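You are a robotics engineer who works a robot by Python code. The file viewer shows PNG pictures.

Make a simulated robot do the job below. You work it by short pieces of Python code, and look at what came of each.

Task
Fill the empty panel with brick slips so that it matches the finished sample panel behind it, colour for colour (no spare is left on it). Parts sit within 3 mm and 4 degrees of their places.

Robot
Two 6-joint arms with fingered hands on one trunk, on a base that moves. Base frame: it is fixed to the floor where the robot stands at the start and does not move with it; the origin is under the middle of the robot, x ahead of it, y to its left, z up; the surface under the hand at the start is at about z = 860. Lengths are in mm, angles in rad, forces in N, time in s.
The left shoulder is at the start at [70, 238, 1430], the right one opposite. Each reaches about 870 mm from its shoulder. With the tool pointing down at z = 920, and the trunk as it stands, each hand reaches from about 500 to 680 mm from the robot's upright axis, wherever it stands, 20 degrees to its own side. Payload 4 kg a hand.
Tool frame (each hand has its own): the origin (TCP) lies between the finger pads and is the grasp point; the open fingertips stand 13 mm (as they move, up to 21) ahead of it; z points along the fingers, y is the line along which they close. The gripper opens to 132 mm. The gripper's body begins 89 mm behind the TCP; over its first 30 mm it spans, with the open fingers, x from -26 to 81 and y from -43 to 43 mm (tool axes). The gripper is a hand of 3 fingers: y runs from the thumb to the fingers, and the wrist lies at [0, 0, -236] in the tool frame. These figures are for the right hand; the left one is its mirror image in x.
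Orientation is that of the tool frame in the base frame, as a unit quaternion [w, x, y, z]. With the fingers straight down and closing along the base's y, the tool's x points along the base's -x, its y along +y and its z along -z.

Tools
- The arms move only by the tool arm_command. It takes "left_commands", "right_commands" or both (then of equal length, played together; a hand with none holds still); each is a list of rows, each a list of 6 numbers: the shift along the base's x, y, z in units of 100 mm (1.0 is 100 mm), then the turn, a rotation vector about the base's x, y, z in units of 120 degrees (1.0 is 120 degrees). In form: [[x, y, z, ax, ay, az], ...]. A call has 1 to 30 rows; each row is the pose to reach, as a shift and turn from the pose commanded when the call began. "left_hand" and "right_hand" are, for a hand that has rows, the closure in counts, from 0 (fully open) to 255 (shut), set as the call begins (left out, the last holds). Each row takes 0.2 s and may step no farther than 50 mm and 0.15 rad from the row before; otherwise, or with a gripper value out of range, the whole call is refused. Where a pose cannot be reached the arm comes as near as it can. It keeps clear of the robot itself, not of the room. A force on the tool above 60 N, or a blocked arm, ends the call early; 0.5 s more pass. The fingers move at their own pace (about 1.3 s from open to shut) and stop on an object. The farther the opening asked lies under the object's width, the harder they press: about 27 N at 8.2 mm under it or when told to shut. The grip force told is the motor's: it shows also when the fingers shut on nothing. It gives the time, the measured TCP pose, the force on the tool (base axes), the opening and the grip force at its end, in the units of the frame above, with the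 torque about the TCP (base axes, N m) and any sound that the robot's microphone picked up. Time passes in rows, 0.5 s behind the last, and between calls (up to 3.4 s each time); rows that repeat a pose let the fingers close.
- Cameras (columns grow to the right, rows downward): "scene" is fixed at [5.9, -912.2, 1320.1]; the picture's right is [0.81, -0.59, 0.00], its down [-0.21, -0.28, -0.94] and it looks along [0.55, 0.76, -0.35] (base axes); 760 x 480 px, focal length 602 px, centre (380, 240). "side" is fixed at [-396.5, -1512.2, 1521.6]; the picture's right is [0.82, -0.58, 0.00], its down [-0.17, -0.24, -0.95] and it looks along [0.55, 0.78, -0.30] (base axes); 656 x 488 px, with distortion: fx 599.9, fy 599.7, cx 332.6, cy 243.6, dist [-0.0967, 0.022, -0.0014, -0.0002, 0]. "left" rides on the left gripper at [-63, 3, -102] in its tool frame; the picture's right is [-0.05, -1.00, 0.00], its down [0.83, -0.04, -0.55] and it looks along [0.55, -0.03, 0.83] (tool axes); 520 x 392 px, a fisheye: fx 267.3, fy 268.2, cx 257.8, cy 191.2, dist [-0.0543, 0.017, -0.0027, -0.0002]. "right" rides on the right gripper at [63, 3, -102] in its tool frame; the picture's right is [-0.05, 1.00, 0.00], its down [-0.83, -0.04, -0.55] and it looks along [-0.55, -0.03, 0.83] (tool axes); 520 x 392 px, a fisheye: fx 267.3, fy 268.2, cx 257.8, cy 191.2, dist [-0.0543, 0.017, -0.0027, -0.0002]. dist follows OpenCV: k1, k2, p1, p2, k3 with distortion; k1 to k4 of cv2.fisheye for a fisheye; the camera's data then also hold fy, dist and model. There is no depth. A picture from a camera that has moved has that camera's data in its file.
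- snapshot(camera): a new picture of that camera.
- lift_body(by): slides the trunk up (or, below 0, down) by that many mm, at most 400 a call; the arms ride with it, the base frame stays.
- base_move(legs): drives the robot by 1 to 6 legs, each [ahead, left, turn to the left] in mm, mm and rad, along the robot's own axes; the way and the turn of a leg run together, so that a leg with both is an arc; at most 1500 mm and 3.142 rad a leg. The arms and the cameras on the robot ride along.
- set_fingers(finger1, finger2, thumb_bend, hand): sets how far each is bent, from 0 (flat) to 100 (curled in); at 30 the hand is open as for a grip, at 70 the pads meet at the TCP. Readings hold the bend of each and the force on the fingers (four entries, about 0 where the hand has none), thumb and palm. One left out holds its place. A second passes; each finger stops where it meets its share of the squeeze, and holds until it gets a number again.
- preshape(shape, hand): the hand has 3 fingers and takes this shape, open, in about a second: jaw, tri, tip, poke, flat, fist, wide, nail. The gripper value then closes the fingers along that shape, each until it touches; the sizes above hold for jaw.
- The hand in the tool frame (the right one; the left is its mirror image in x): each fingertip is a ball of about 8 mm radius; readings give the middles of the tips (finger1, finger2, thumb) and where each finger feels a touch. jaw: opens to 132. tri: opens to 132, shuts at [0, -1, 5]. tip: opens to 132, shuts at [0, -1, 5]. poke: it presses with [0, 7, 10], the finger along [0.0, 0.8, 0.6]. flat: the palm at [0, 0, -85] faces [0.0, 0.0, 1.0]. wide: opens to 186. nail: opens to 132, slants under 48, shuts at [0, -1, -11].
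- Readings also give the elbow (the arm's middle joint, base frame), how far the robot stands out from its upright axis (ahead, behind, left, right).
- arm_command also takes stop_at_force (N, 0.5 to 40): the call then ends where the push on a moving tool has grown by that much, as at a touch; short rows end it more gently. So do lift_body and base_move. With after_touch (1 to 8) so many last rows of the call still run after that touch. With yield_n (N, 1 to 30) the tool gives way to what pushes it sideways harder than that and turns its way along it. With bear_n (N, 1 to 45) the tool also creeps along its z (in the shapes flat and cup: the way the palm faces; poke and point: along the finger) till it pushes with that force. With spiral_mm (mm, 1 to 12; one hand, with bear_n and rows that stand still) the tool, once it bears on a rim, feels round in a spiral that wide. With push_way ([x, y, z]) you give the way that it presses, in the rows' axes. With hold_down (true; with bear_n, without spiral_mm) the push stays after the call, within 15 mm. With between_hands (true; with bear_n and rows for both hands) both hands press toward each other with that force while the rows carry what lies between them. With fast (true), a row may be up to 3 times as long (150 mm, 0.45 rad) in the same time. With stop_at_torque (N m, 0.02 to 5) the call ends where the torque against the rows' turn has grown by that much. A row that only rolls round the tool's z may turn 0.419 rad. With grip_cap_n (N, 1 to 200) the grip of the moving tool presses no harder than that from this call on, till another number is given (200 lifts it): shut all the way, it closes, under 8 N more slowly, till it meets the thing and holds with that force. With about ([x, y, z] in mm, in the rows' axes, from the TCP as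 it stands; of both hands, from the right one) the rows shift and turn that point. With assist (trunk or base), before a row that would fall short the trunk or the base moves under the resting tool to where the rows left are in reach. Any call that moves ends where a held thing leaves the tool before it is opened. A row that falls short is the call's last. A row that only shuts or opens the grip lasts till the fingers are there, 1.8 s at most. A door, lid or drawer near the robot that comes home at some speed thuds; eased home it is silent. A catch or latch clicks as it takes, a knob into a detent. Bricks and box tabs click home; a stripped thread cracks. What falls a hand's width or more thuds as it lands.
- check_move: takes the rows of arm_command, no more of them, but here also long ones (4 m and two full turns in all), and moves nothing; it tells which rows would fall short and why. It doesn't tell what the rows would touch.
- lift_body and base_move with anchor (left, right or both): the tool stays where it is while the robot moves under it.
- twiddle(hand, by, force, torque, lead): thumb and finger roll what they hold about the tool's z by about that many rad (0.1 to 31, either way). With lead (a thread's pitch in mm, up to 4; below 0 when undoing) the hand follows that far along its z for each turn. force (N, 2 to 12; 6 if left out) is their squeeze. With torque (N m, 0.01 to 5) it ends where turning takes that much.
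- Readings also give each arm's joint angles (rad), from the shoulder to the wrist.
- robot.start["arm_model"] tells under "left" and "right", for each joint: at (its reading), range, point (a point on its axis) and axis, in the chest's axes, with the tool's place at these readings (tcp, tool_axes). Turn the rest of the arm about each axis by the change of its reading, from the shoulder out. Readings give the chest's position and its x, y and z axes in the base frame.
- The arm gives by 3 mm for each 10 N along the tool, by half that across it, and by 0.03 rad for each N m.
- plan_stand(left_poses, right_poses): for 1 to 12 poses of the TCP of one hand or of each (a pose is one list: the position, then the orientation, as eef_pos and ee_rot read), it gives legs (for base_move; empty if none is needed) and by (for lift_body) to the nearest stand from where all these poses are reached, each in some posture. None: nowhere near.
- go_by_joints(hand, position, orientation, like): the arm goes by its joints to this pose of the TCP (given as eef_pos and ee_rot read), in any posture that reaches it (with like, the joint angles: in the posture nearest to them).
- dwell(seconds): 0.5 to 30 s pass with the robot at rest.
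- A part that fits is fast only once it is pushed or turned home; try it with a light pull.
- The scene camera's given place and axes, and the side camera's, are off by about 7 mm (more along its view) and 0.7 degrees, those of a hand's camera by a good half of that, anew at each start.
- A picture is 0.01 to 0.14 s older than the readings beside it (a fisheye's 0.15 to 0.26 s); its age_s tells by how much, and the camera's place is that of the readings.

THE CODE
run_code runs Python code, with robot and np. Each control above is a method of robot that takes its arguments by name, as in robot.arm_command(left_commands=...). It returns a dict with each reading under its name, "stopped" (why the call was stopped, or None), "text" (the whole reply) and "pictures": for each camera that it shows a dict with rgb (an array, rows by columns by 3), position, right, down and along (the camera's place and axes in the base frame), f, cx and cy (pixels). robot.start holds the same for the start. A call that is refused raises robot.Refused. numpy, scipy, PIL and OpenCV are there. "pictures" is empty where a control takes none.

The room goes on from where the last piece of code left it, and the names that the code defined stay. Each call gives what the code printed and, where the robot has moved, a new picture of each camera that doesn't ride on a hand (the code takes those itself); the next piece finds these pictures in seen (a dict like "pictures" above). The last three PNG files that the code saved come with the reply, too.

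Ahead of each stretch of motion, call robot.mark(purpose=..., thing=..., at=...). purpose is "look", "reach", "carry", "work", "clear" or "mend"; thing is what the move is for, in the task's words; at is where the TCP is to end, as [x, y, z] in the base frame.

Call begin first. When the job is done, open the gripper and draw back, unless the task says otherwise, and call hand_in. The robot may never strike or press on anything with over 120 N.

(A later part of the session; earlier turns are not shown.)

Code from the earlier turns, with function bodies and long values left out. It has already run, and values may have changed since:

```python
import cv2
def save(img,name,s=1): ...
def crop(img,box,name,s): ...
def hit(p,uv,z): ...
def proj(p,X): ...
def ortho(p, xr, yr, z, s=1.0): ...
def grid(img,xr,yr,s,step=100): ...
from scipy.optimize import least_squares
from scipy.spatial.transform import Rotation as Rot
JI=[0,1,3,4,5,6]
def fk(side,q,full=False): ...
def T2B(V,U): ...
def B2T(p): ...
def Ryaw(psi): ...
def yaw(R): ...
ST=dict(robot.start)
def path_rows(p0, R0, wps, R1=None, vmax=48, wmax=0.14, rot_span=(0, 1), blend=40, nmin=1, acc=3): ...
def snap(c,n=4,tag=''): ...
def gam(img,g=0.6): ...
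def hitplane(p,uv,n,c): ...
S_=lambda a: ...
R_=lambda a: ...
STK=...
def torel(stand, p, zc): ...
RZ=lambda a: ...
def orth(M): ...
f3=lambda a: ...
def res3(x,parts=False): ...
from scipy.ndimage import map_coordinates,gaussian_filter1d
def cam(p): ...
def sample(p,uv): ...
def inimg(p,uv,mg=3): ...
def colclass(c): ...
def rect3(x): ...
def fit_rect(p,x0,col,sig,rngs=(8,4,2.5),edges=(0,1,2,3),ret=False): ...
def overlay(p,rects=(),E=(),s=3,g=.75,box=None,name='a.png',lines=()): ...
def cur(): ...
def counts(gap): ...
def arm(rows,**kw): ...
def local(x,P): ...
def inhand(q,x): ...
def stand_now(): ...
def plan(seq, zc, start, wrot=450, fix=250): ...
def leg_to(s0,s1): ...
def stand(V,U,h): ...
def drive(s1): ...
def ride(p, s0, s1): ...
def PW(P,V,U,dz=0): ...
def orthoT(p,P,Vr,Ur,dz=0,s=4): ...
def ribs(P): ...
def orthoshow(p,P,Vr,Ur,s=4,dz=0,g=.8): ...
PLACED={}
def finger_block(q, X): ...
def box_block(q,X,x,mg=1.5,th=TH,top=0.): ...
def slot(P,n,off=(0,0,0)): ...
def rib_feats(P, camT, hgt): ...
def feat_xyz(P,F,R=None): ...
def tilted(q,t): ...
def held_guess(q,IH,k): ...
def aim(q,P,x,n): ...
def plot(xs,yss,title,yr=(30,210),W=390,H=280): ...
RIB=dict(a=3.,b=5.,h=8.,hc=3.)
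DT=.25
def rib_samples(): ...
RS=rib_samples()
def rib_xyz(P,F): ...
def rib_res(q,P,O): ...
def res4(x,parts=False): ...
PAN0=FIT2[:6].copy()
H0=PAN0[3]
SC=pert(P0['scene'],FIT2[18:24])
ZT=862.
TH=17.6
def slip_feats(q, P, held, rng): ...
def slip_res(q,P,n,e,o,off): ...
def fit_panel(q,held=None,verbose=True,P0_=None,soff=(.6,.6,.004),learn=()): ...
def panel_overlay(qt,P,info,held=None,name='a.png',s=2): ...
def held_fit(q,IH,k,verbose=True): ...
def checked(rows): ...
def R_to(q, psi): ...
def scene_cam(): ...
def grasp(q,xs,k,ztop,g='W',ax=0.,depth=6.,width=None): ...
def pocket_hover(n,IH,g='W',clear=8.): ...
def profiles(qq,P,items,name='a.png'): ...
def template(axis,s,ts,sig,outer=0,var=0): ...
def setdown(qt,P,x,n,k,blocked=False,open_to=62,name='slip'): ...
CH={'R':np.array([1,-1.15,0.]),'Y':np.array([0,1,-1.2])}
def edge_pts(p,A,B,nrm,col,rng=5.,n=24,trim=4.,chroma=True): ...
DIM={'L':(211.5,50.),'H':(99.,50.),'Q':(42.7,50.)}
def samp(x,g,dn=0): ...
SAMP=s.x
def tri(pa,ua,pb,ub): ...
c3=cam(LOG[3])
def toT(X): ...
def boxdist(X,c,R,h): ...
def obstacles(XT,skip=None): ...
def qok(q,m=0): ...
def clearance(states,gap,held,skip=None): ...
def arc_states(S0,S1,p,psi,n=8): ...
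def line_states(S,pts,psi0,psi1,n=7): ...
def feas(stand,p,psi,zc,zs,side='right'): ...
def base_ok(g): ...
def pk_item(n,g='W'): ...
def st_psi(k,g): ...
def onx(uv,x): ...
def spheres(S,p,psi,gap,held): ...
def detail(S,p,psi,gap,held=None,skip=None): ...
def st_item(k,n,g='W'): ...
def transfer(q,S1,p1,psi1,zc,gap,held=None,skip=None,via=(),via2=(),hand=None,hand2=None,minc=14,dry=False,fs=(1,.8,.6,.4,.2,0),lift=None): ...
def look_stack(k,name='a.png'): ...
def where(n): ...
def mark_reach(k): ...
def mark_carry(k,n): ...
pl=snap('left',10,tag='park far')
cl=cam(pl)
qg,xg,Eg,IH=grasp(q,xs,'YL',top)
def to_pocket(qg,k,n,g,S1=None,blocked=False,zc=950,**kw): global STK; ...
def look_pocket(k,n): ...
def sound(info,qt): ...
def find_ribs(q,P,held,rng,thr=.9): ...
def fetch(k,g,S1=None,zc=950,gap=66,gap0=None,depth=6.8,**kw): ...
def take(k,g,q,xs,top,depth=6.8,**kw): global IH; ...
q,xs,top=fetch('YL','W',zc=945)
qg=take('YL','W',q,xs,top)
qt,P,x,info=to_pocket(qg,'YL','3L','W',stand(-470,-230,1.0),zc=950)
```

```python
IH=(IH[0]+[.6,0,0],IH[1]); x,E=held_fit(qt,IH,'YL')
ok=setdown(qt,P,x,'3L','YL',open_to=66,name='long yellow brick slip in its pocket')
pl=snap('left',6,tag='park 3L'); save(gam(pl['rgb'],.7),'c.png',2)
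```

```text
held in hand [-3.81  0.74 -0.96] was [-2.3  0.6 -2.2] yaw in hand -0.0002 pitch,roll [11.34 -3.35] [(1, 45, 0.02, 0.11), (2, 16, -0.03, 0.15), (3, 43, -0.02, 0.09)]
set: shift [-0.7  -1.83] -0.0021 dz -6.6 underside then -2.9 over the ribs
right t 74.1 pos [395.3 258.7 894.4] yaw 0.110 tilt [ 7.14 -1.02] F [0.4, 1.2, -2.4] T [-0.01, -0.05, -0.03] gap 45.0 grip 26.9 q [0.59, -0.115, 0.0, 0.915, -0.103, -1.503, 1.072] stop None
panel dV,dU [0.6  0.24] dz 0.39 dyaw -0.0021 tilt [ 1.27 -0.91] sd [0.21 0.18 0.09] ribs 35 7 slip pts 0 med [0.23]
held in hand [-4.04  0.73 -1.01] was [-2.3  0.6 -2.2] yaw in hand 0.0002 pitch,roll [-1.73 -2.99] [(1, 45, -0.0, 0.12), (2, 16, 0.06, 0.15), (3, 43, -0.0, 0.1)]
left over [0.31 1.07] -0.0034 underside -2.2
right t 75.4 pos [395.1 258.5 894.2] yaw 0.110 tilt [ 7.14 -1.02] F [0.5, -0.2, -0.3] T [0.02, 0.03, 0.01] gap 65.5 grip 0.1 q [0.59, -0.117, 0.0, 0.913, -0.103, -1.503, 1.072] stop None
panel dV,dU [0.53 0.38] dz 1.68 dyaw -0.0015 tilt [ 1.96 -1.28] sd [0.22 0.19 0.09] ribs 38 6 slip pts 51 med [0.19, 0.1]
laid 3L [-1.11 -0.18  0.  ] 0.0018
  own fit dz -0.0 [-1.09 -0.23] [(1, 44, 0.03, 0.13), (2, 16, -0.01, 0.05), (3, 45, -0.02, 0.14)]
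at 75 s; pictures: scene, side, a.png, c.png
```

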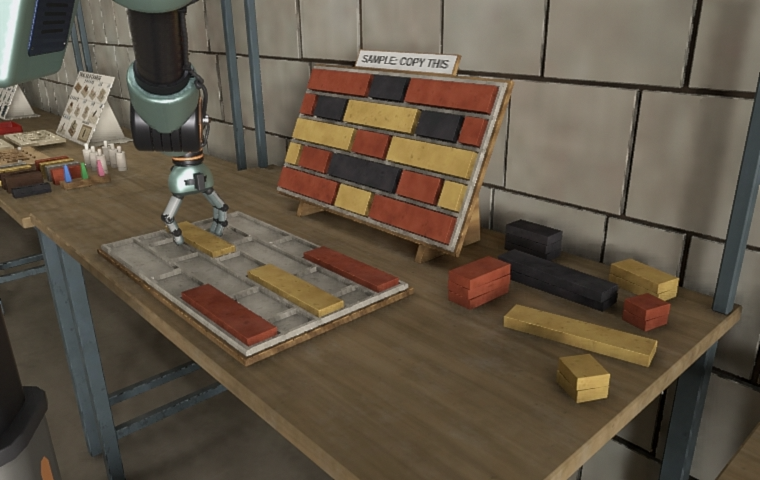

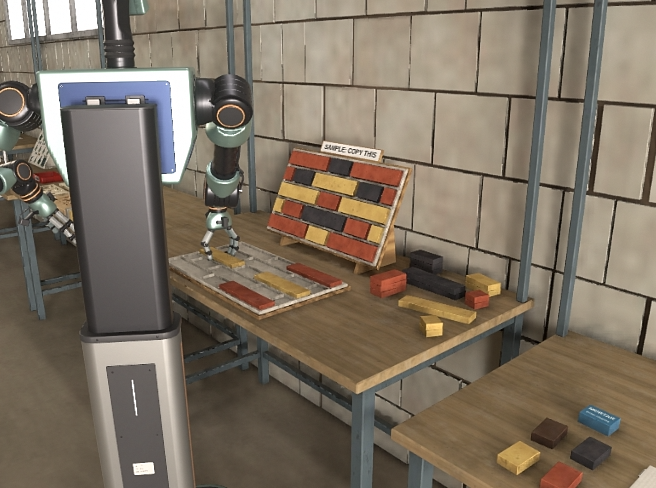

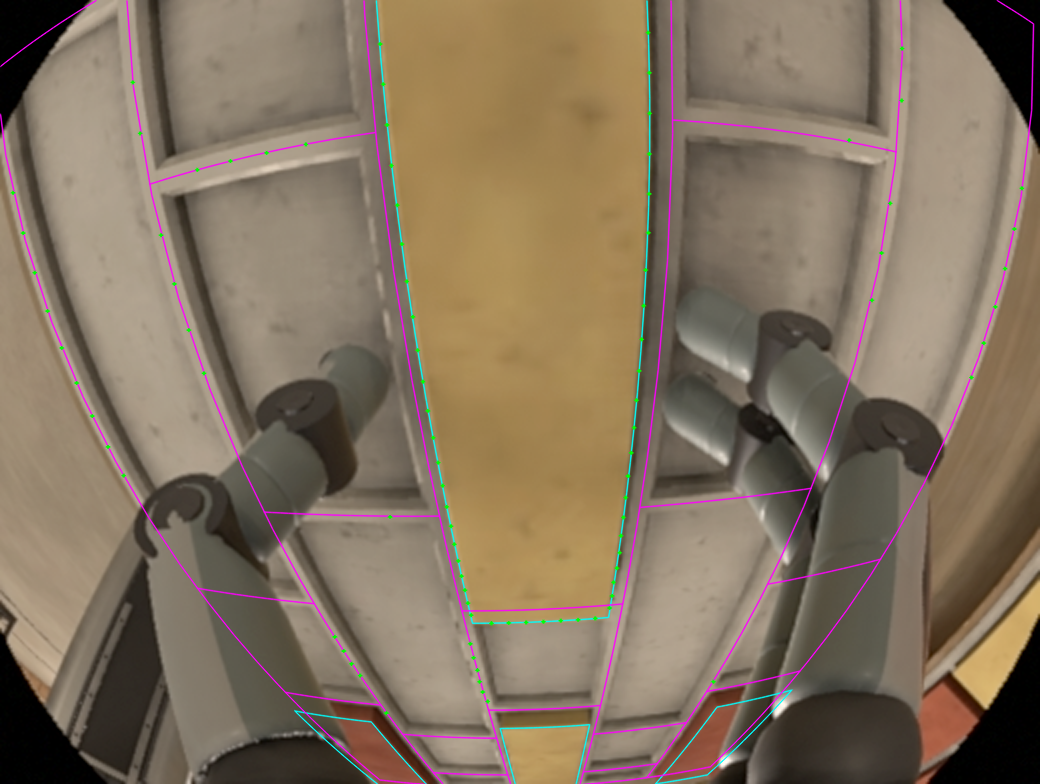

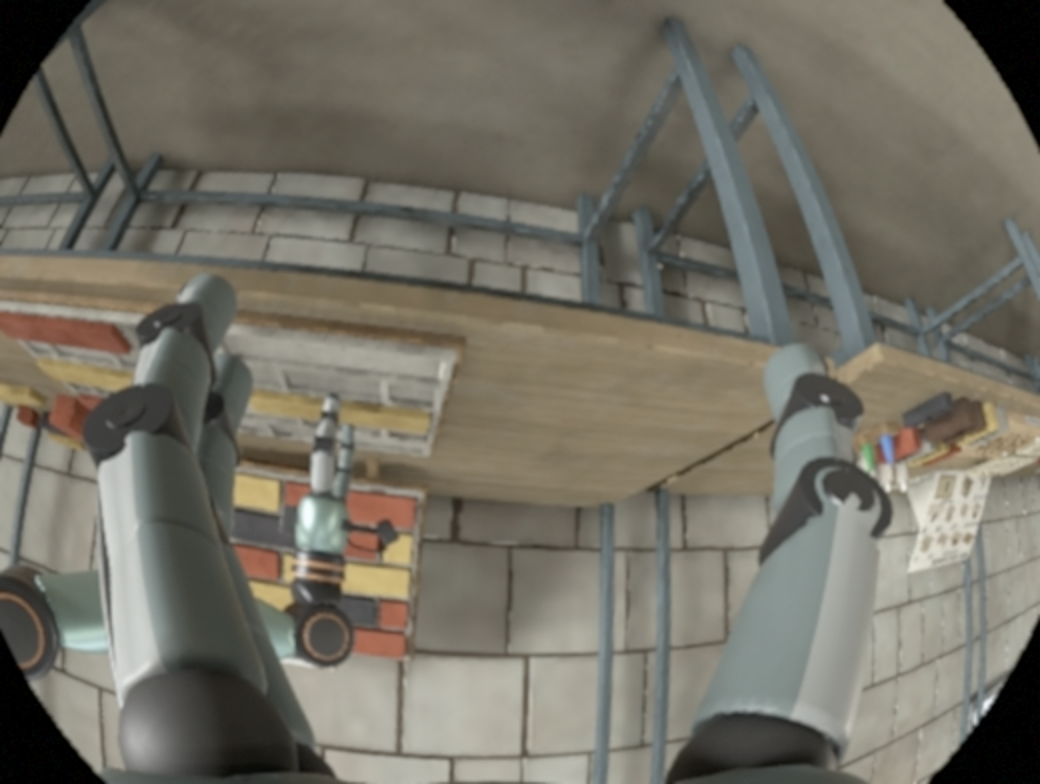

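```python
PLACED['3L']=(-1.1,-.2,.002)
RX=lambda a:Rot.from_rotvec([a,0,0]).as_matrix()
def ik_full(side,q0,pos,R):
    # pos,R in the chest frame
    def f(v):
        q=np.zeros(7); q[JI]=v; p_,R_=fk(side,q); return np.r_[(p_-pos)/100,Rot.from_matrix(R_@R.T).as_rotvec()]
    s=least_squares(f,np.array(q0)[JI]); q=np.zeros(7); q[JI]=s.x; return q,np.abs(s.fun).max()
def spheresR(S,p,R,gap,held,q0):
    y=gap/2+8; L=[(0,0,-112,46),(0,0,-165,33),(65,3,-104,27),(45,0,-135,16),(0,0,-236,49),(-42,0,-118,20)]
    for x,sg in[(12,1),(-12,1),(0,-1)]: L+=[(x,sg*y,5,8),(x,sg*(y+12-(gap-45)*.16),-18,10),(x,sg*min(57,53+.2*(gap-45)),-50,11)]
    if held: l,w=held; L+=[(a,b,10,9) for a in np.linspace(-l/2+6,l/2-6,3) for b in np.linspace(-w/2+6,w/2-6,4)]
    L=np.array(L,float); X=p+L[:,:3]@R.T; r=L[:,3]; zc=ST['chest position'][2]
    q,e=ik_full('right',q0,torel(S,p,zc)[0],RZ(-S[2])@R)
    J=fk('right',q,True)[2]@RZ(S[2]).T+[S[0],S[1],zc]; f=np.linspace(0,1,13)[:-1]
    return np.r_[X,J[2]+f[:,None]*(J[4]-J[2])],np.r_[r,np.interp(f,[0,.12,.3,.5,.7,.8,1],[72,58,50,40,36,38,38])],q,e
def audit(S,p0,R0,rows,gap,held=None,skip=None,q0=None,show_=True):
    q0=ST['right_joint angles'] if q0 is None else q0; best={}
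    for rw in rows:
        X,r,q0,e=spheresR(S,p0+np.array(rw[:3])*100,Rot.from_rotvec(np.array(rw[3:])*np.radians(120)).as_matrix()@R0,gap,held,q0)
        if e>1e-3 or not qok(q0): print('  joint margin',q0,e)
        for k,d in obstacles(toT(X),skip).items(): best[k]=min(best.get(k,999),round(float((d-r).min())))
    if show_: print('audit',{k:v for k,v in best.items() if v<40},'q',q0)
    return best,q0
q=cur(); S0=stand_now(); S1=stand(-285,-280,.92); psK=st_psi('KH','L')
plook=np.r_[T2B(462,-395),980]; Rlook=Ryaw(psK)@RX(-np.radians(25))
pm=ride(plook,S1,S0); Rm=RZ(S0[2]-S1[2])@Rlook; print(B2T(pm))
rows1=path_rows(q['tp'],q['tR'],[q['tp']+[0,0,55],np.r_[T2B(120,-300),975],pm],Rm,blend=[35,120],rot_span=(.12,1))
b,qq=audit(S0,q['tp'],q['tR'],rows1[3:],115); print(len(rows1),robot.check_move(right_commands=rows1.tolist())['text'])
for S,p_,ps_ in arc_states(S0,S1,pm,0,5): audit(S,p_,RZ(ps_)@Rm,[[0]*6],115,q0=qq)
Rk=Ryaw(psK)@RX(-np.radians(2)); ph=np.r_[T2B(469,-350),ZT+3*TH+32]
rows2=path_rows(plook,Rlook,[ph],Rk,nmin=4); b,q3=audit(S1,plook,Rlook,rows2,115,q0=qq)
pg=np.r_[STK['KH']['c'][:2],ZT+3*TH-2]
for z in[16,8,0]: audit(S1,pg+[0,0,z],Rk,[[0]*6],115,skip='KH',q0=q3)
```

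```text
[ 289.92 -280.57]
  joint margin [-0.62  1.27  0.    2.04  0.94 -0.93  0.73] 3.9790393202565614e-15
  joint margin [-0.8   1.57  0.    2.    1.05 -0.76  0.74] 0.12975376698809035
  joint margin [-0.77  1.57  0.    1.83  1.39 -0.84  0.24] 0.30645588637077636
  joint margin [-0.83  1.57  0.    1.44  2.18 -0.85 -0.76] 0.2696318561843549
  joint margin [-0.9   1.57  0.    1.26  2.52 -0.84 -1.25] 0.20277604245652234
  joint margin [-0.88  1.57  0.    1.2   2.58 -0.76 -1.42] 0.09093995196261777
  joint margin [-0.84  1.55  0.    1.18  2.55 -0.71 -1.52] 2.0813899936911184e-10
  joint margin [-0.42  1.3   0.    1.05  2.06 -0.97 -1.46] 6.8212102632969615e-15
audit {'sample': -4, 'support': 7, 'RH': 27} q [-0.42  1.3   0.    1.05  2.06 -0.97 -1.46]
16 right hand would fall short: row 10, 11, 12, 13, 14, 15, 16 (row 10: the arm can't take that pose from this posture; short by 40.0 mm and 0.105 rad; another posture of the arm reaches the last pose; with assist the robot looks for a place from which the rows are in reach)
right fingertips at the last pose, as now bent (base frame): [[713.0, -122.0, 993.0], [737.0, -119.0, 992.0], [737.0, -194.0, 959.0]]
  joint margin [-0.42  1.3   0.    1.05  2.06 -0.97 -1.46] 6.8212102632969615e-15
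audit {'sample': -4, 'support': 7, 'RH': 29} q [-0.42  1.3   0.    1.05  2.06 -0.97 -1.46]
  joint margin [-0.42  1.3   0.    1.05  2.06 -0.97 -1.46] 7.958078640513123e-15
audit {'sample': -24, 'support': 25} q [-0.42  1.3   0.    1.05  2.06 -0.97 -1.46]
  joint margin [-0.42  1.3   0.    1.05  2.06 -0.97 -1.46] 6.252776074688882e-15
audit {'sample': -3} q [-0.42  1.3   0.    1.05  2.06 -0.97 -1.46]
  joint margin [-0.42  1.3   0.    1.05  2.06 -0.97 -1.46] 7.389644451905042e-15
audit {} q [-0.42  1.3   0.    1.05  2.06 -0.97 -1.46]
  joint margin [-0.42  1.3   0.    1.05  2.06 -0.97 -1.46] 6.8212102632969615e-15
audit {'wall': 10} q [-0.42  1.3   0.    1.05  2.06 -0.97 -1.46]
  joint margin [-0.32  1.26  0.    1.09  1.82 -1.02 -1.3 ] 3.637978807091713e-14
audit {'sample': 25, 'wall': 2, 'KH': 21} q [ 0.13  0.96  0.    1.05  1.   -1.38 -1.05]
audit {'sample': 15, 'wall': 0, 'support': 38} q [ 0.23  0.86  0.    0.97  0.88 -1.39 -1.08]
audit {'sample': 18, 'wall': 0, 'support': 38} q [ 0.24  0.85  0.    0.94  0.87 -1.37 -1.1 ]
audit {'sample': 21, 'wall': 0, 'table': 36, 'support': 38} q [ 0.26  0.83  0.    0.91  0.85 -1.35 -1.11]
at 75 s; pictures: scene, side
```

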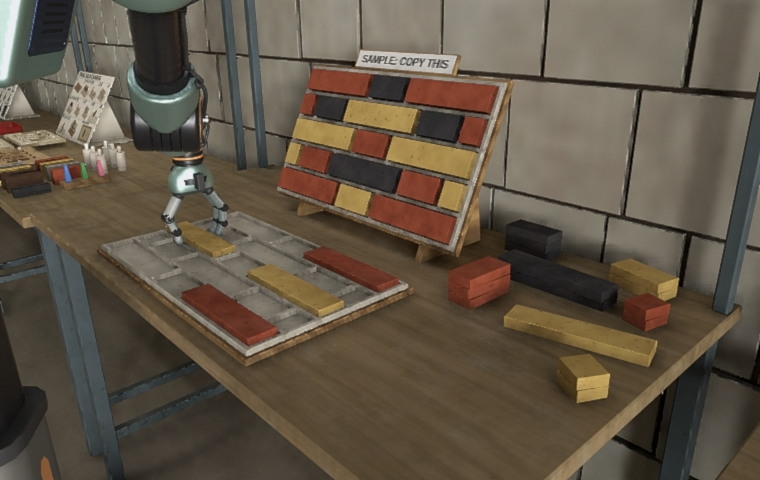

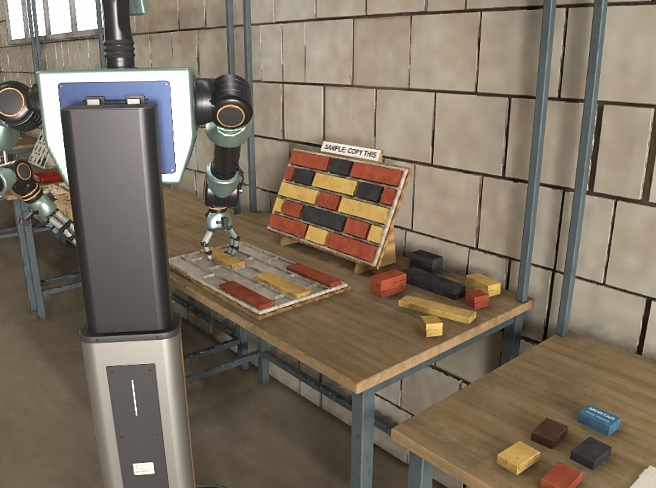

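```python
def spheresR(S,p,R,gap,held,q0):
    y=gap/2+8; L=[(0,0,-112,46),(0,0,-165,33),(65,3,-104,27),(45,0,-135,16),(0,0,-236,49),(-37,0,-122,18)]
    for x,sg in[(12,1),(-12,1),(0,-1)]: L+=[(x,sg*y,5,8),(x,sg*(y+12-(gap-45)*.16),-18,10),(x,sg*min(57,53+.2*(gap-45)),-50,11)]
    if held: l,w=held; L+=[(a,b,10,9) for a in np.linspace(-l/2+6,l/2-6,3) for b in np.linspace(-w/2+6,w/2-6,4)]
    L=np.array(L,float); X=p+L[:,:3]@R.T; r=L[:,3]; zc=ST['chest position'][2]
    q,e=ik_full('right',q0,torel(S,p,zc)[0],RZ(-S[2])@R)
    J=fk('right',q,True)[2]@RZ(S[2]).T+[S[0],S[1],zc]; f=np.linspace(0,1,13)[:-1]
    return np.r_[X,J[2]+f[:,None]*(J[4]-J[2])],np.r_[r,np.interp(f,[0,.12,.3,.5,.7,.8,1],[72,58,50,40,36,38,38])],q,e
qs=np.array([.24,.85,0,.94,.87,-1.37,-1.1])
for g in[(-285,-280,.92),(-290,-290,.8),(-275,-285,.7),(-260,-285,.6),(-300,-295,.75)]:
    S=stand(*g); print(g,base_ok(np.array([g]))[0])
    audit(S,pg+[0,0,14],Rk,[[0]*6],115,skip='KH',q0=qs); audit(S,pg-[0,0,2*TH],Rk,[[0]*6],115,skip='KH',q0=qs)
    audit(S,np.r_[T2B(455,-385),975],Ryaw(psK)@RX(-np.radians(19)),[[0]*6],115,q0=qs)
```

```text
(-285, -280, 0.92) True
audit {'sample': 16, 'wall': 7, 'support': 38} q [ 0.23  0.86  0.    0.96  0.88 -1.38 -1.08]
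audit {'sample': 20, 'wall': 7, 'table': 0, 'support': 38} q [ 0.34  0.76  0.    0.73  0.78 -1.27 -1.2 ]
  joint margin [-0.4   1.3   0.    1.15  1.86 -0.97 -1.27] 2.352010142203653e-10
audit {'wall': 24} q [-0.4   1.3   0.    1.15  1.86 -0.97 -1.27]
(-290, -290, 0.8) True
audit {'sample': 16, 'wall': 7, 'support': 38} q [ 0.52  0.65  0.    0.79  0.59 -1.43 -1.19]
  joint margin [ 0.66  0.58  0.    0.45  0.51 -1.23 -1.31] 1.5347723092418165e-14
audit {'sample': 15, 'wall': 7, 'table': 0, 'support': 38} q [ 0.66  0.58  0.    0.45  0.51 -1.23 -1.31]
audit {'wall': 24} q [ 0.12  0.99  0.    1.07  1.31 -1.29 -1.22]
(-275, -285, 0.7) True
audit {'sample': 16, 'wall': 7, 'support': 38} q [ 0.6   0.53  0.    0.79  0.46 -1.46 -1.21]
  joint margin [ 0.72  0.48  0.    0.46  0.41 -1.25 -1.3 ] 2.235083229606971e-12
audit {'sample': 16, 'wall': 7, 'table': 0, 'support': 38} q [ 0.72  0.48  0.    0.46  0.41 -1.25 -1.3 ]
audit {'wall': 24} q [ 0.26  0.85  0.    1.1   1.12 -1.4  -1.23]
(-260, -285, 0.6) True
audit {'sample': 16, 'wall': 7, 'support': 38} q [ 0.67  0.39  0.    0.76  0.34 -1.47 -1.23]
  joint margin [ 0.8   0.36  0.    0.39  0.3  -1.22 -1.3 ] 8.86757334228605e-14
audit {'sample': 16, 'wall': 7, 'table': 0, 'support': 38} q [ 0.8   0.36  0.    0.39  0.3  -1.22 -1.3 ]
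audit {'wall': 24} q [ 0.38  0.69  0.    1.11  0.95 -1.48 -1.24]
(-300, -295, 0.75) False
audit {'sample': 14, 'wall': 7, 'support': 38} q [ 0.7   0.56  0.    0.59  0.46 -1.38 -1.26]
  joint margin [ 0.85  0.51  0.    0.19  0.4  -1.09 -1.37] 0.03234075512871436
audit {'sample': 11, 'wall': 7, 'table': 0, 'support': 38} q [ 0.85  0.51  0.    0.19  0.4  -1.09 -1.37]
audit {'wall': 24} q [ 0.32  0.87  0.    0.97  1.13 -1.38 -1.28]
at 75 s; pictures: none, as the robot has not moved
```

```python
q=cur(); S0=stand_now(); S1=stand(-268,-284,.74); print(base_ok(np.array([[-268,-284,.74]])))
pv=np.r_[T2B(265,-395),958]; pm=ride(pv,S1,S0); Rm=RZ(S0[2]-S1[2])@Ryaw(psK-.15); print(B2T(pm))
rows1=path_rows(q['tp'],q['tR'],[q['tp']+[0,0,60],pm],R_to(q,yaw(Rm)),blend=35,rot_span=(.1,1))
b,qq=audit(S0,q['tp'],q['tR'],rows1[2:],115); print(len(rows1)); checked(rows1); worst=[]
for S,p_,ps_ in arc_states(S0,S1,pm,0,6): worst.append(min(audit(S,p_,RZ(ps_)@Rm,[[0]*6],115,q0=qq)[0].values()))
plook=np.r_[T2B(455,-385),975]; Rlook=Ryaw(psK)@RX(-np.radians(20))
rows2=path_rows(pv,Ryaw(psK-.15),[np.r_[T2B(380,-400),972],plook],Rlook,rot_span=(.3,1)); b2,q3=audit(S1,pv,Ryaw(psK-.15),rows2,115,q0=qq)
assert min(worst)>20 and min(b2.values())>15
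mark_reach('KH')
arm(rows1,right_hand=counts(115)); drive(S1)
q=cur(); rows2=path_rows(q['tp'],q['tR'],[np.r_[T2B(380,-400),972],plook],Rlook,rot_span=(.3,1)); b2,q3=audit(stand_now(),q['tp'],q['tR'],rows2,115)
assert min(b2.values())>14
arm(checked(rows2)); q=cur(); save(cv2.resize(gam(q['rgb'],.6),None,fx=3,fy=3,interpolation=cv2.INTER_CUBIC),'a.png')
```

```text
[ True]
[  79.36 -196.81]
  joint margin [-0.51  1.16  0.    1.98  1.   -1.25 -0.26] 8.129870820994256e-10
audit {} q [-0.51  1.16  0.    1.98  1.   -1.25 -0.26]
15
audit {} q [-0.5   1.15  0.    1.97  1.   -1.27 -0.27]
audit {} q [-0.5   1.15  0.    1.97  1.   -1.27 -0.27]
audit {} q [-0.5   1.15  0.    1.97  1.   -1.27 -0.27]
audit {'RH': 30} q [-0.5   1.15  0.    1.97  1.   -1.27 -0.27]
audit {'sample': 17, 'RH': 32} q [-0.5   1.15  0.    1.97  1.   -1.27 -0.27]
audit {'sample': 23, 'RH': 35} q [-0.5   1.15  0.    1.97  1.   -1.27 -0.27]
audit {'sample': 21, 'wall': 24, 'RH': 37} q [ 0.12  0.95  0.    1.16  1.27 -1.31 -1.19]
Traceback (most recent call last):
  File "code56", line 9, in <module>
    assert min(worst)>20 and min(b2.values())>15
           ^^^^^^^^^^^^^^^^^^^^^^^^^^^^^^^^^^^^^
AssertionError
at 75 s; pictures: scene, side
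```

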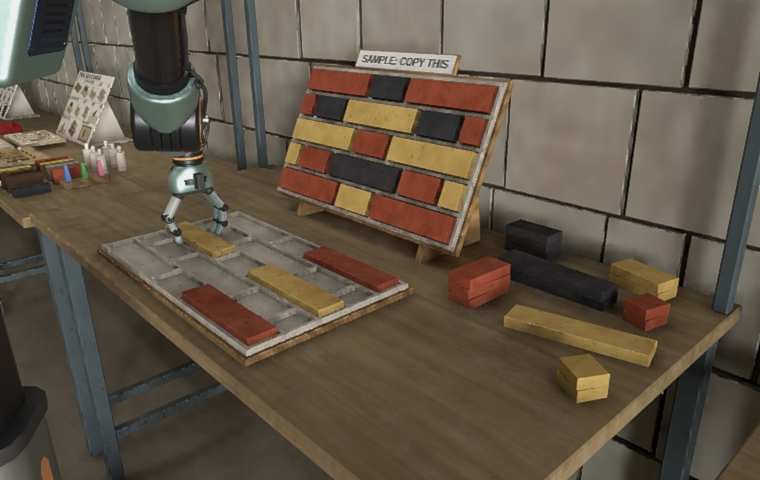

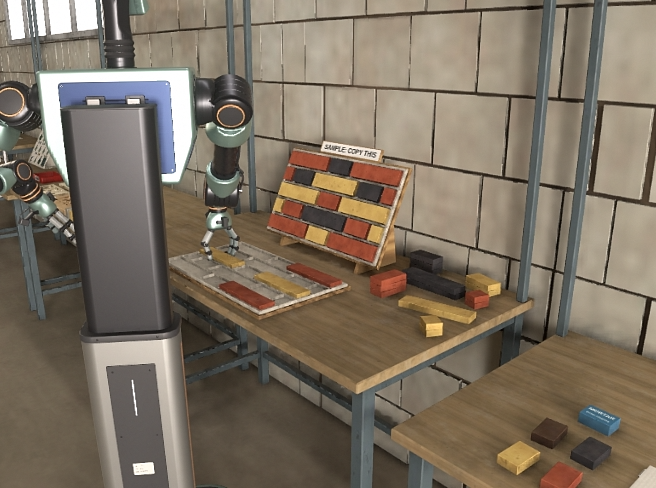

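```python
q=cur(); S0=stand_now(); S1=stand(-270,-282,.72)
pv=np.r_[T2B(185,-350),950]; pm=ride(pv,S1,S0); Rm=RZ(S0[2]-S1[2])@Ryaw(psK-.25); print(B2T(pm))
rows1=path_rows(q['tp'],q['tR'],[q['tp']+[0,0,55],pm],R_to(q,yaw(Rm)),blend=35,rot_span=(.1,1))
b,qq=audit(S0,q['tp'],q['tR'],rows1[2:],66); print(len(rows1)); checked(rows1); worst=[]
for S,p_,ps_ in arc_states(S0,S1,pm,0,5): worst.append(min(audit(S,p_,RZ(ps_)@Rm,[[0]*6],66,q0=qq)[0].values()))
wp=[np.r_[T2B(265,-402),955],np.r_[T2B(380,-402),968],plook]
rows2=path_rows(pv,Ryaw(psK-.25),wp,Rlook,rot_span=(.45,1),blend=50); b2,q3=audit(S1,pv,Ryaw(psK-.25),rows2,115,q0=qq)
assert min(worst)>20 and min(b2.values())>15
mark_reach('KH')
arm(rows1); drive(S1)
q=cur(); rows2=path_rows(q['tp'],q['tR'],wp,Rlook,rot_span=(.45,1),blend=50); b2,q3=audit(stand_now(),q['tp'],q['tR'],rows2,115)
assert min(b2.values())>14
arm(checked(rows2),right_hand=counts(114)); q=cur(); save(cv2.resize(gam(q['rgb'],.6),None,fx=3,fy=3,interpolation=cv2.INTER_CUBIC),'a.png')
```

```text
[  -8.32 -166.56]
audit {} q [-0.44  0.74  0.    2.16  0.65 -1.58 -0.19]
15
audit {} q [-0.44  0.73  0.    2.15  0.65 -1.59 -0.2 ]
audit {} q [-0.44  0.73  0.    2.15  0.65 -1.59 -0.2 ]
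audit {} q [-0.44  0.73  0.    2.15  0.65 -1.59 -0.2 ]
audit {} q [-0.44  0.73  0.    2.15  0.65 -1.59 -0.2 ]
audit {'RH': 25} q [-0.44  0.73  0.    2.15  0.65 -1.59 -0.2 ]
audit {'sample': 19, 'wall': 24, 'RH': 29} q [ 0.18  0.91  0.    1.14  1.22 -1.35 -1.21]
right t 79.0 pos [425.  -78.9 950.7] yaw 1.683 tilt [1.55 8.1 ] F [-0.7, -0.3, -0.1] T [0.0, -0.02, -0.01] gap 65.6 grip 0.1 q [-0.442, 0.759, 0.0, 2.168, 0.67, -1.576, -0.176] stop None
drive [  86.35 -182.52   -0.28] aim [ 176.32 -219.68    0.83] got [177.5, -226.5, 0.826] t 81.1 stop None
audit {'sample': 20, 'wall': 24, 'RH': 32} q [ 0.19  0.89  0.    1.14  1.2  -1.36 -1.2 ]
right t 83.9 pos [ 906.  -243.3  974.4] yaw 1.650 tilt [-29.24 339.92] F [0.1, -0.2, 0.8] T [0.03, 0.02, 0.05] gap 113.2 grip 0.1 q [0.164, 0.915, 0.0, 1.189, 1.22, -1.353, -1.171] stop None
at 84 s; pictures: scene, side, a.png
```

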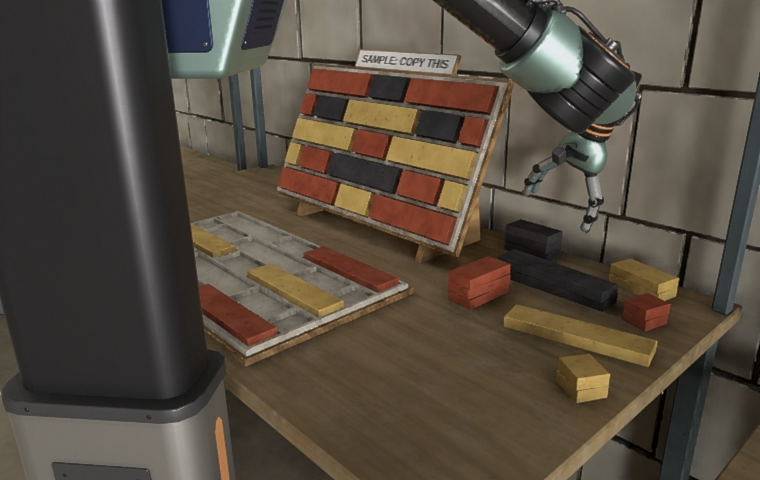

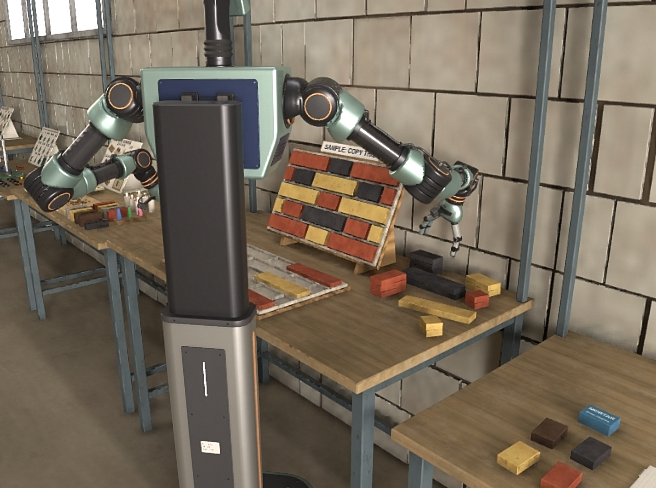

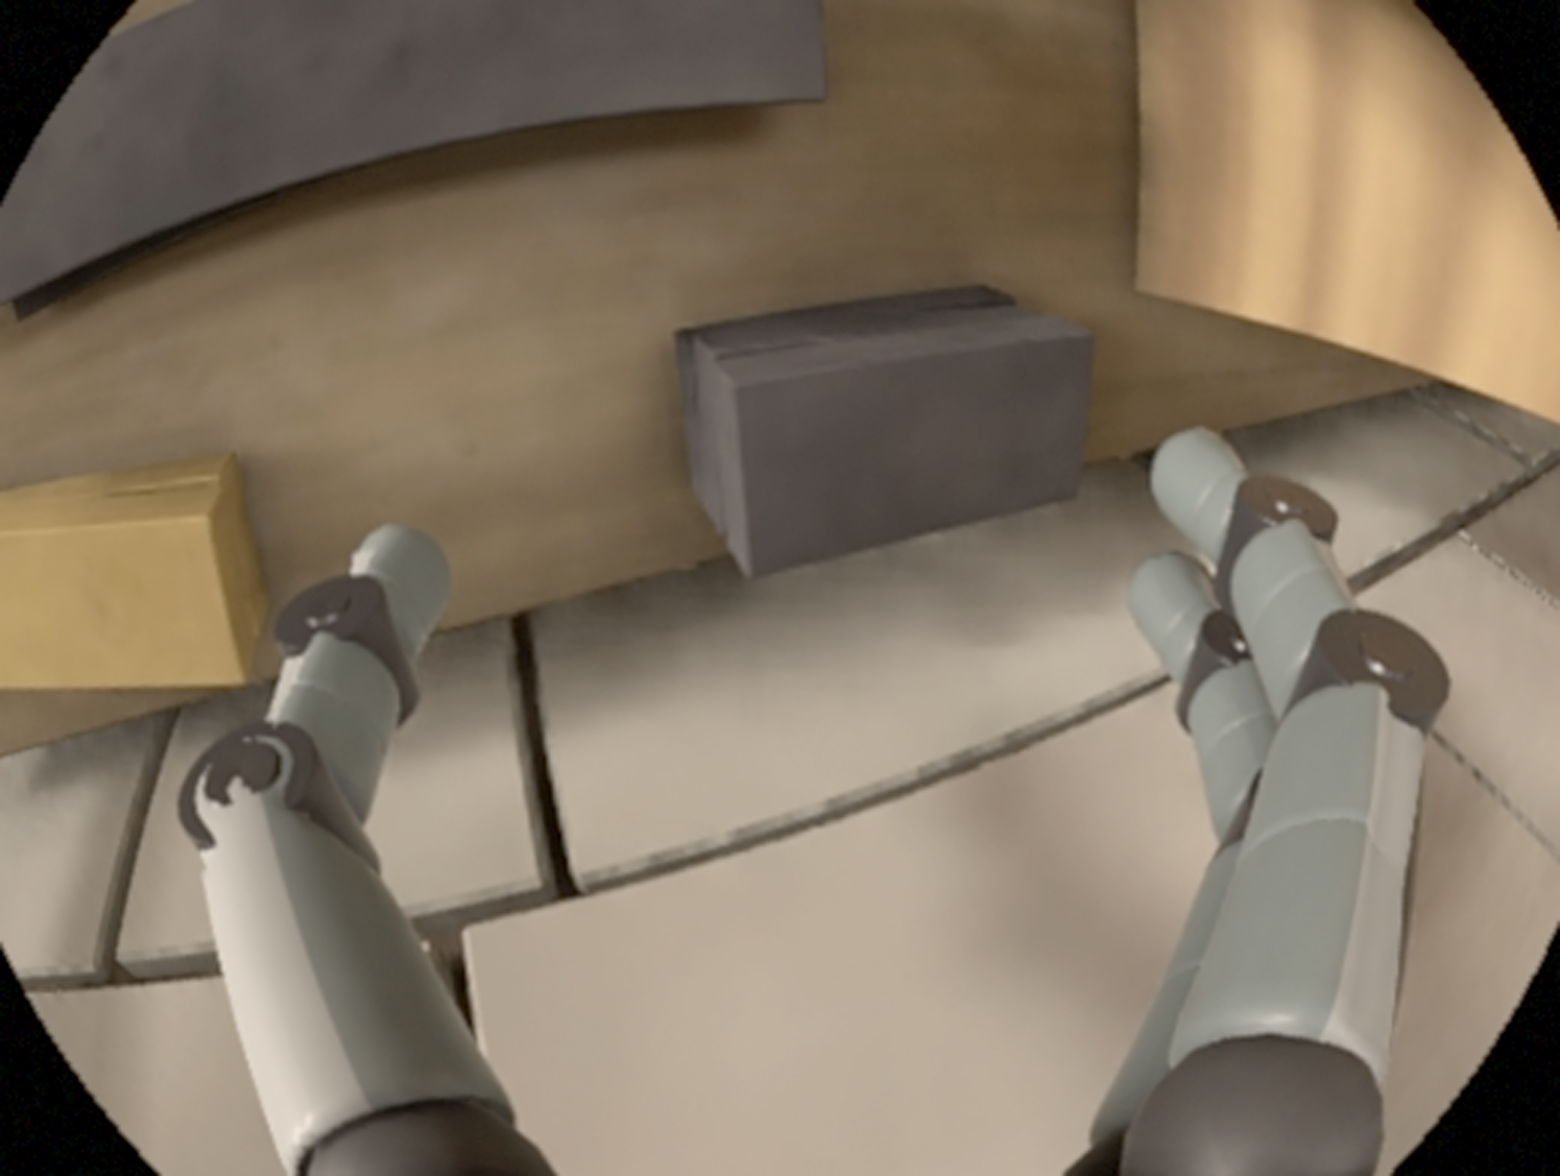

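```python
q=cur(); f3=lambda a:(np.array(a,float)+.5)/3-.5
for nm,ua,ub in [('joint lower',S_((1113,72)),f3((565,897))),('joint upper',S_((1188,68)),f3((450,930)))]:
    X=tri(SC,ua,q,ub); print(nm,B2T(X),X[2],proj(SC,X)-ua,proj(q,X)-ub)
    X=tri(c3,R_((598,1160)) if 'lower' in nm else R_((563,1170)),q,ub); print('   with start view',B2T(X),X[2])
print('table back edge',toT(hit(q,f3([(100,730),(560,603),(1300,415)]),ZT)))
Uax=np.array([-np.sin(H0),np.cos(H0),0])
print('support foot',toT(hit(q,f3([(1138,290),(1138,20)]),ZT)))
print('support back edge',toT(hitplane(q,f3([(1300,340),(1555,422)]),Uax,PAN0[:3]@Uax-207)))
xs,ii,EE=fit_rect(q,[*STK['KH']['c'],ZT+3*TH,*DIM['H'],0,0],'K',[6,6,.08,2.,.05,.05,1e-4,1e-4],rngs=(8,4,2.5)); print(xs,B2T(xs),ii); overlay(q,[rect3(xs)],EE,s=3,box=(180,60,420,230))
print('corners',toT(hit(q,f3([(737,387),(1093,333),(1076,496),(750,577)]),ZT+3*TH)))
```

```text
joint lower [ 544.09 -440.12] 950.5720689402382 [[ 0.3  -0.32]] [[ 0.19 -1.05]]
   with start view [ 555.85 -442.36] 942.7634130090933
joint upper [ 542.09 -470.99] 957.4900292339948 [[-0.93  0.98]] [[-0.39  3.17]]
   with start view [ 544.11 -471.1 ] 953.0720964180973
table back edge [[ 521.2  -604.09  862.  ]
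 [ 521.08 -422.67  862.  ]
 [ 520.49  -78.31  862.  ]]
support foot [[ 452.35 -207.74  862.  ]
 [ 351.29 -208.43  862.  ]]
support back edge [[ 447.04 -207.    936.24]
 [ 434.21 -207.   1024.11]]
[ 912.03 -183.14    0.09  914.74   99.     50.     -0.      0.  ] [ 465.34 -325.39] [(2, 13, -0.02, 0.09), (3, 12, 0.14, 0.4)]
corners [[ 445.81 -373.86  914.8 ]
 [ 446.77 -276.85  914.8 ]
 [ 495.39 -277.8   914.8 ]
 [ 493.54 -375.74  914.8 ]]
at 84 s; pictures: a.png
```

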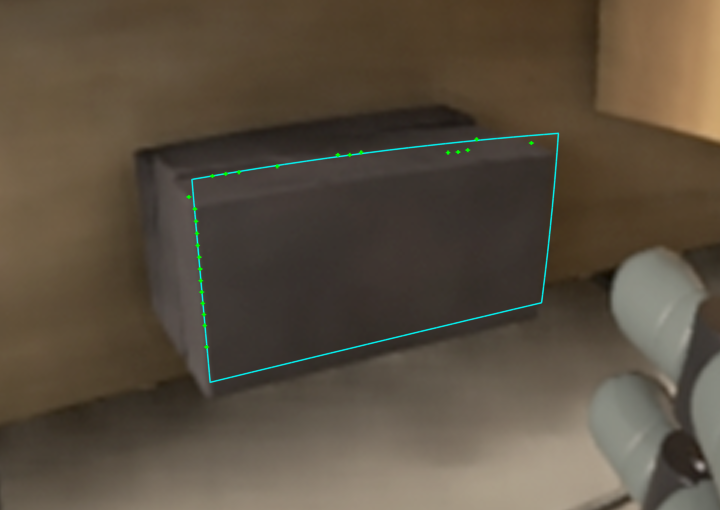

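```python
for uv in[(300,150),(260,175),(350,130),(300,108),(200,20),(150,130),(330,190),(380,130)]: print(uv,q['rgb'][uv[1]-1:uv[1]+2,uv[0]-1:uv[0]+2].reshape(-1,3).mean(0))
def colclass(c):
    r,g,b=c[...,0]+1,c[...,1]+1,c[...,2]+1
    return {'R':(r/g>1.65)&(r>45),'Y':(g/b>1.65)&(r/g<1.45)&(r>85),'K':(g/b<1.13)&(r/b<1.42)&(r<95)}
def edge_pts(p,A,B,nrm,col,rng=5.,n=24,trim=4.,chroma=True):
    l=np.linalg.norm(B-A); t=np.linspace(trim/l,1-trim/l,n)[:,None]; X=A+t*(B-A)
    u0=proj(p,X); tg=proj(p,X+(B-A)/l*.5)-u0; tg/=np.linalg.norm(tg,axis=1,keepdims=True)
    nn=np.c_[-tg[:,1],tg[:,0]]; nn*=np.sign(((proj(p,X+nrm*.5)-u0)*nn).sum(1))[:,None]
    ss=np.arange(-rng-3,rng+3.01,.25); uv=u0[:,None]+ss[None,:,None]*nn[:,None]
    pr=np.mean([sample(p,uv+k*tg[:,None]) for k in(-1,0,1)],0); ok=inimg(p,uv).all(1)
    if 'tips' in p and p.get('mask_fingers',True): ok&=~finger_block(p,X)|(np.linalg.norm(X-p['tp'],axis=1)<0)
    G=gaussian_filter1d(pr,2.5,axis=1,order=1)*4
    facing=(p['position']-(A+B)/2)@nrm>0
    if col in CH and chroma and not facing: g=-G@CH[col]
    elif col=='K' and not facing: g=G@np.array([1.2,1.2,-1.2])
    else: g=np.linalg.norm(G,axis=2)
    out=[]
    for i in range(n):
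        if not ok[i]: continue
        gi=g[i].copy(); gi[:12]=0; gi[-12:]=0
        if col: gi[12:]*=colclass(pr[i,:-12])[col]
        j=int(np.argmax(gi))
        if gi[j]<2.5 or g[i,j-1]>g[i,j] or g[i,j+1]>g[i,j]: continue
        d=(g[i,j-1]-g[i,j+1])/(2*(g[i,j-1]-2*g[i,j]+g[i,j+1])-1e-9)
        out.append((t[i,0],*(u0[i]+(ss[j]+d*.25)*nn[i]),*nn[i],gi[j]))
    return np.array(out).reshape(-1,6)
x0=np.r_[T2B(470.4,-326),.09,ZT+3*TH,*DIM['H'],0,0]
xs,ii,EE=fit_rect(q,x0,'K',[6,6,.08,2.,.05,.05,1e-4,1e-4],rngs=(3,2.5,2)); print(xs,B2T(xs),ii); overlay(q,[rect3(xs)],EE,s=4,box=(180,60,420,230))
```

```text
(300, 150) [37.78 31.11 27.56]
(260, 175) [36.89 31.11 27.89]
(350, 130) [33.78 27.89 24.44]
(300, 108) [29.67 24.89 21.67]
(200, 20) [43.11 37.89 34.67]
(150, 130) [96.33 75.33 50.78]
(330, 190) [75.44 65.78 54.11]
(380, 130) [50.78 36.11 19.78]
[ 919.82 -181.23    0.09  910.17   99.     50.     -0.      0.  ] [ 473.28 -324.33] [(1, 5, 0.03, 0.08), (2, 16, -0.01, 0.15), (3, 22, 0.0, 0.14)]
at 84 s; pictures: a.png
```

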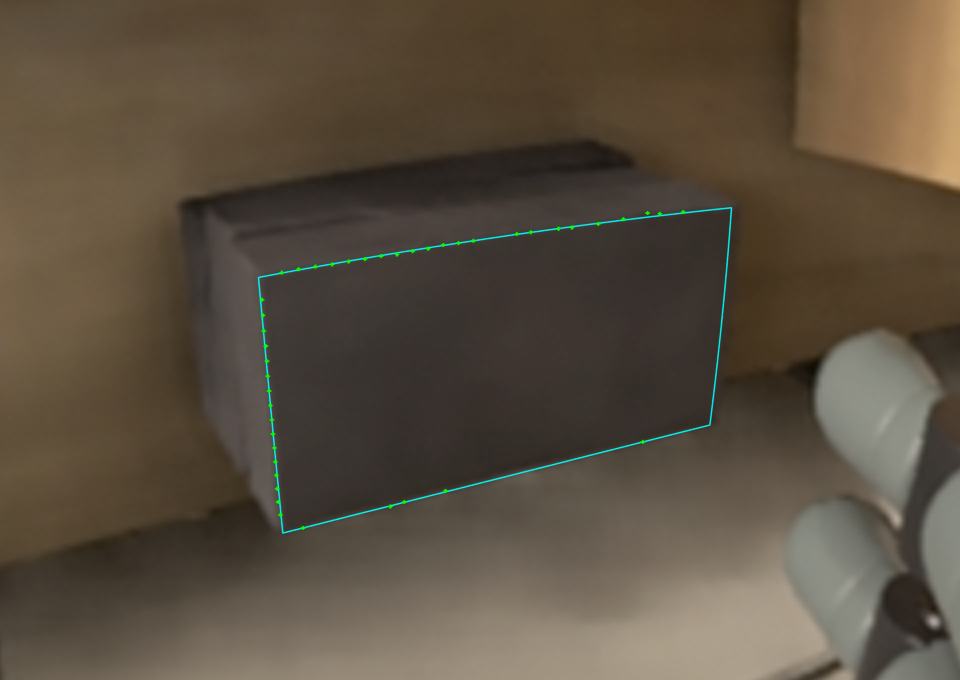

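```python
def colclass(c):
    r,g,b=c[...,0]+1,c[...,1]+1,c[...,2]+1
    return {'R':(r/g>1.65)&(r>45),'Y':(g/b>1.65)&(r/g<1.45)&(r>85),'K':(g/b<1.24)&(r/b<1.55)&(r<68)}
def obstacles(XT,skip=None):
    a=SAMP[3]; up=np.array([np.sin(a),0,np.cos(a)]); nr=np.array([-np.cos(a),0,np.sin(a)]); R=np.c_[nr,[0,1,0],up]; o=np.array([SAMP[0],SAMP[1],SAMP[2]])
    D={'sample':boxdist(XT,o+up*156-nr*5,R,np.array([16,297,172])),'sign':boxdist(XT,o+up*355-nr*12,R,np.array([10,120,30])),'wall':538-XT[:,0],'post':np.hypot(XT[:,0]-475,XT[:,1]+682)-25,'table':np.where(XT[:,0]>-230,XT[:,2]-ZT,999)}
    edge=XT[:,0]-455+.11*(XT[:,2]-862)
    D['support']=np.maximum(np.maximum(abs(abs(XT[:,1])-200)-9,edge),np.maximum(270-XT[:,0],(XT-o)@nr))
    D['panel']=boxdist(XT,np.array([0,0,875.]),np.eye(3),np.array([170,297,15]))
    for k,d in STK.items():
        if d['n']>0 and k!=skip:
            L,W=DIM[d['k']]; D[k]=boxdist(XT,np.r_[B2T(d['c']),ZT+TH*d['n']/2],RZ(d['c'][2]-H0),np.array([W/2+2,L/2+2,TH*d['n']/2]))
    return D
xs,ii,EE=fit_rect(q,x0,'K',[6,6,.08,1.5,.05,.05,1e-4,1e-4],rngs=(3,2.5,2)); print(xs,B2T(xs),ii); overlay(q,[rect3(xs)],EE,s=4,box=(180,60,420,230))
top=ZT+3*TH; psK=xs[2]+np.pi/2; Rk=Ryaw(psK)@RX(-np.radians(2))
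ph=np.r_[xs[:2],0]-18*Rk[:,1]*[1,1,0]+[0,0,top+27]
rows=path_rows(q['tp'],q['tR'],[ph],Rk,nmin=5); b,qq=audit(stand_now(),q['tp'],q['tR'],rows,114)
audit(stand_now(),np.r_[xs[:2],top+14],Rk,[[0]*6,[0,0,-.15,0,0,0]],114,skip='KH',q0=qq)
```

```text
[ 917.74 -182.51    0.09  914.18   99.     48.68    0.      0.  ] [ 471.08 -325.39] [(0, 15, -0.03, 0.08), (1, 32, -0.0, 0.1), (2, 16, -0.01, 0.14), (3, 32, 0.02, 0.16)]
audit {'sample': 22, 'wall': 12, 'KH': 16} q [ 0.5   0.6   0.    0.94  0.55 -1.52 -1.17]
audit {'sample': 14, 'wall': 12, 'table': 37} q [ 0.56  0.53  0.    0.8   0.48 -1.44 -1.2 ]
at 84 s; pictures: a.png
```

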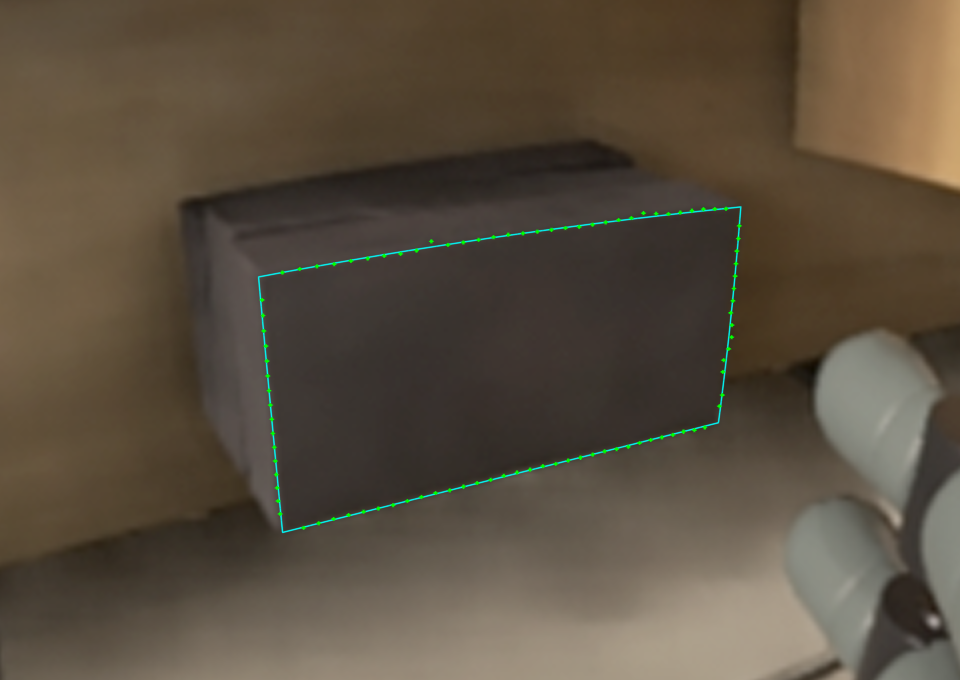

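```python
def fit_rect(p,x0,col,sig,rngs=(8,4,2.5),edges=(0,1,2,3)):
    x0=np.array(x0,float); x=x0.copy(); sig=np.array(sig,float)
    for rng in rngs:
        C=rect3(x); E=[]; off=[]
        for e in edges:
            A,B=C[e],C[(e+1)%4]; nrm=(A+B)/2-C.mean(0); nrm/=np.linalg.norm(nrm); fc=(p['position']-(A+B)/2)@nrm>0
            E.append((e,edge_pts(p,A,B,nrm,col,min(rng,4) if fc else rng,n=int(np.clip(np.linalg.norm(B-A)/3,14,50))))); off.append((-.9*nrm*fc,1. if fc else .5))
        def rs(y,parts=False):
            C=rect3(y); r=[]
            for (e,o),(of,sg) in zip(E,off):
                r.append(((proj(p,of+C[e]+o[:,:1]*(C[(e+1)%4]-C[e]))-o[:,1:3])*o[:,3:5]).sum(1)/sg if len(o) else np.zeros(0))
            if parts: return r
            r=np.concatenate(r); return np.r_[np.sign(r)*np.sqrt(np.log1p(r*r)),(y-x0)/sig]
        x=least_squares(rs,x,x_scale=sig).x
    info=[(e,len(a),round(float(np.median(a))*.5,2),round(float(np.median(abs(a)))*.5,2)) for (e,o),a in zip(E,rs(x,True)) if len(a)]
    return x,info,E
xs,ii,EE=fit_rect(q,xs*[1,1,1,1,1,0,1,1]+[0,0,0,0,0,50,0,0],'K',[6,6,.08,1.5,.05,.05,1e-4,1e-4],rngs=(3,2.5,2)); print(xs,B2T(xs),ii)
def close_on(k,g,xs,R1,depth=6.8):
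    global IH
    w=DIM[k[1]][g!='L']; arm([[0]*6],right_hand=counts(w-13))
    qg=cur(); x0=xs.copy(); x0[:3]=[*qg['tp'][:2],xs[2]+yaw(qg['tR'])-yaw(R1)]; x0[3]=qg['tp'][2]+depth-4.7
    xg,ig,Eg=fit_rect(qg,x0,k[0],[3,3,.04,2.,.01,.01,1e-4,1e-4]); IH=inhand(qg,xg)
    print('in hand',IH[0],'yaw %.4f'%(xg[2]-yaw(qg['tR'])),ig,'tips',ST['right_fingertips'],ST['right_finger forces'])
    overlay(qg,[rect3(xg)],Eg,s=2); return qg
pg=np.r_[xs[:2],(xs[3]+top)/2-2.6]
rows=path_rows(q['tp'],q['tR'],[ph,pg+[0,0,19],pg],Rk,nmin=9,blend=[12,5],rot_span=(0,.62))
for i in range(len(rows)): print((toT(q['tp']+rows[i,:3]*100)-toT(pg)).round(1),end=' ')
b,qq=audit(stand_now(),q['tp'],q['tR'],rows,114,skip='KH'); assert b['sample']>=12 and b['wall']>=10
arm(checked(rows))
qg=close_on('KH','L',xs,Rk)
```

```text
[ 916.95 -183.35    0.09  914.65   99.02   49.97    0.      0.  ] [ 470.21 -326.13] [(0, 15, -0.26, 0.26), (1, 33, 0.13, 0.15), (2, 15, -0.19, 0.19), (3, 29, 0.28, 0.28)]
[[-16.2 -54.9  60.8]] [[-13.3 -48.4  55.4]] [[ -8.9 -38.5  47.3]] [[ -4.5 -28.7  39.1]] [[ -0.8 -18.6  31.1]] [[ 0.2 -7.5 23.6]] [[ 0.   0.  13.5]] [[0.  0.  4.5]] [[0. 0. 0.]] audit {'sample': 15, 'wall': 13, 'table': 35} q [ 0.56  0.53  0.    0.8   0.48 -1.43 -1.2 ]
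right t 86.3 pos [ 915.5 -181.1  911.7] yaw 1.663 tilt [-5.65 35.76] F [-0.7, -0.4, 0.3] T [0.0, -0.02, 0.0] gap 113.2 grip 0.1 q [0.536, 0.539, 0.0, 0.852, 0.496, -1.456, -1.187] stop None
right t 87.6 pos [ 915.9 -181.1  912.1] yaw 1.663 tilt [-5.56 33.77] F [1.5, 0.2, 1.3] T [-0.11, -0.03, 0.01] gap 94.9 grip 27.0 q [0.539, 0.539, 0.0, 0.85, 0.492, -1.456, -1.187] stop None
in hand [-1.39  0.39 -1.99] yaw -1.5724 [(1, 21, 0.05, 0.11), (2, 8, -0.03, 0.27), (3, 3, 0.05, 0.05)] tips [[12.4, 55.4, 6.0], [-12.5, 55.0, 5.6], [-0.1, -56.3, 5.0]] [12.7, 12.7, 0.1, 0.0, 25.1, 0.0]
at 88 s; pictures: scene, side, a.png
```

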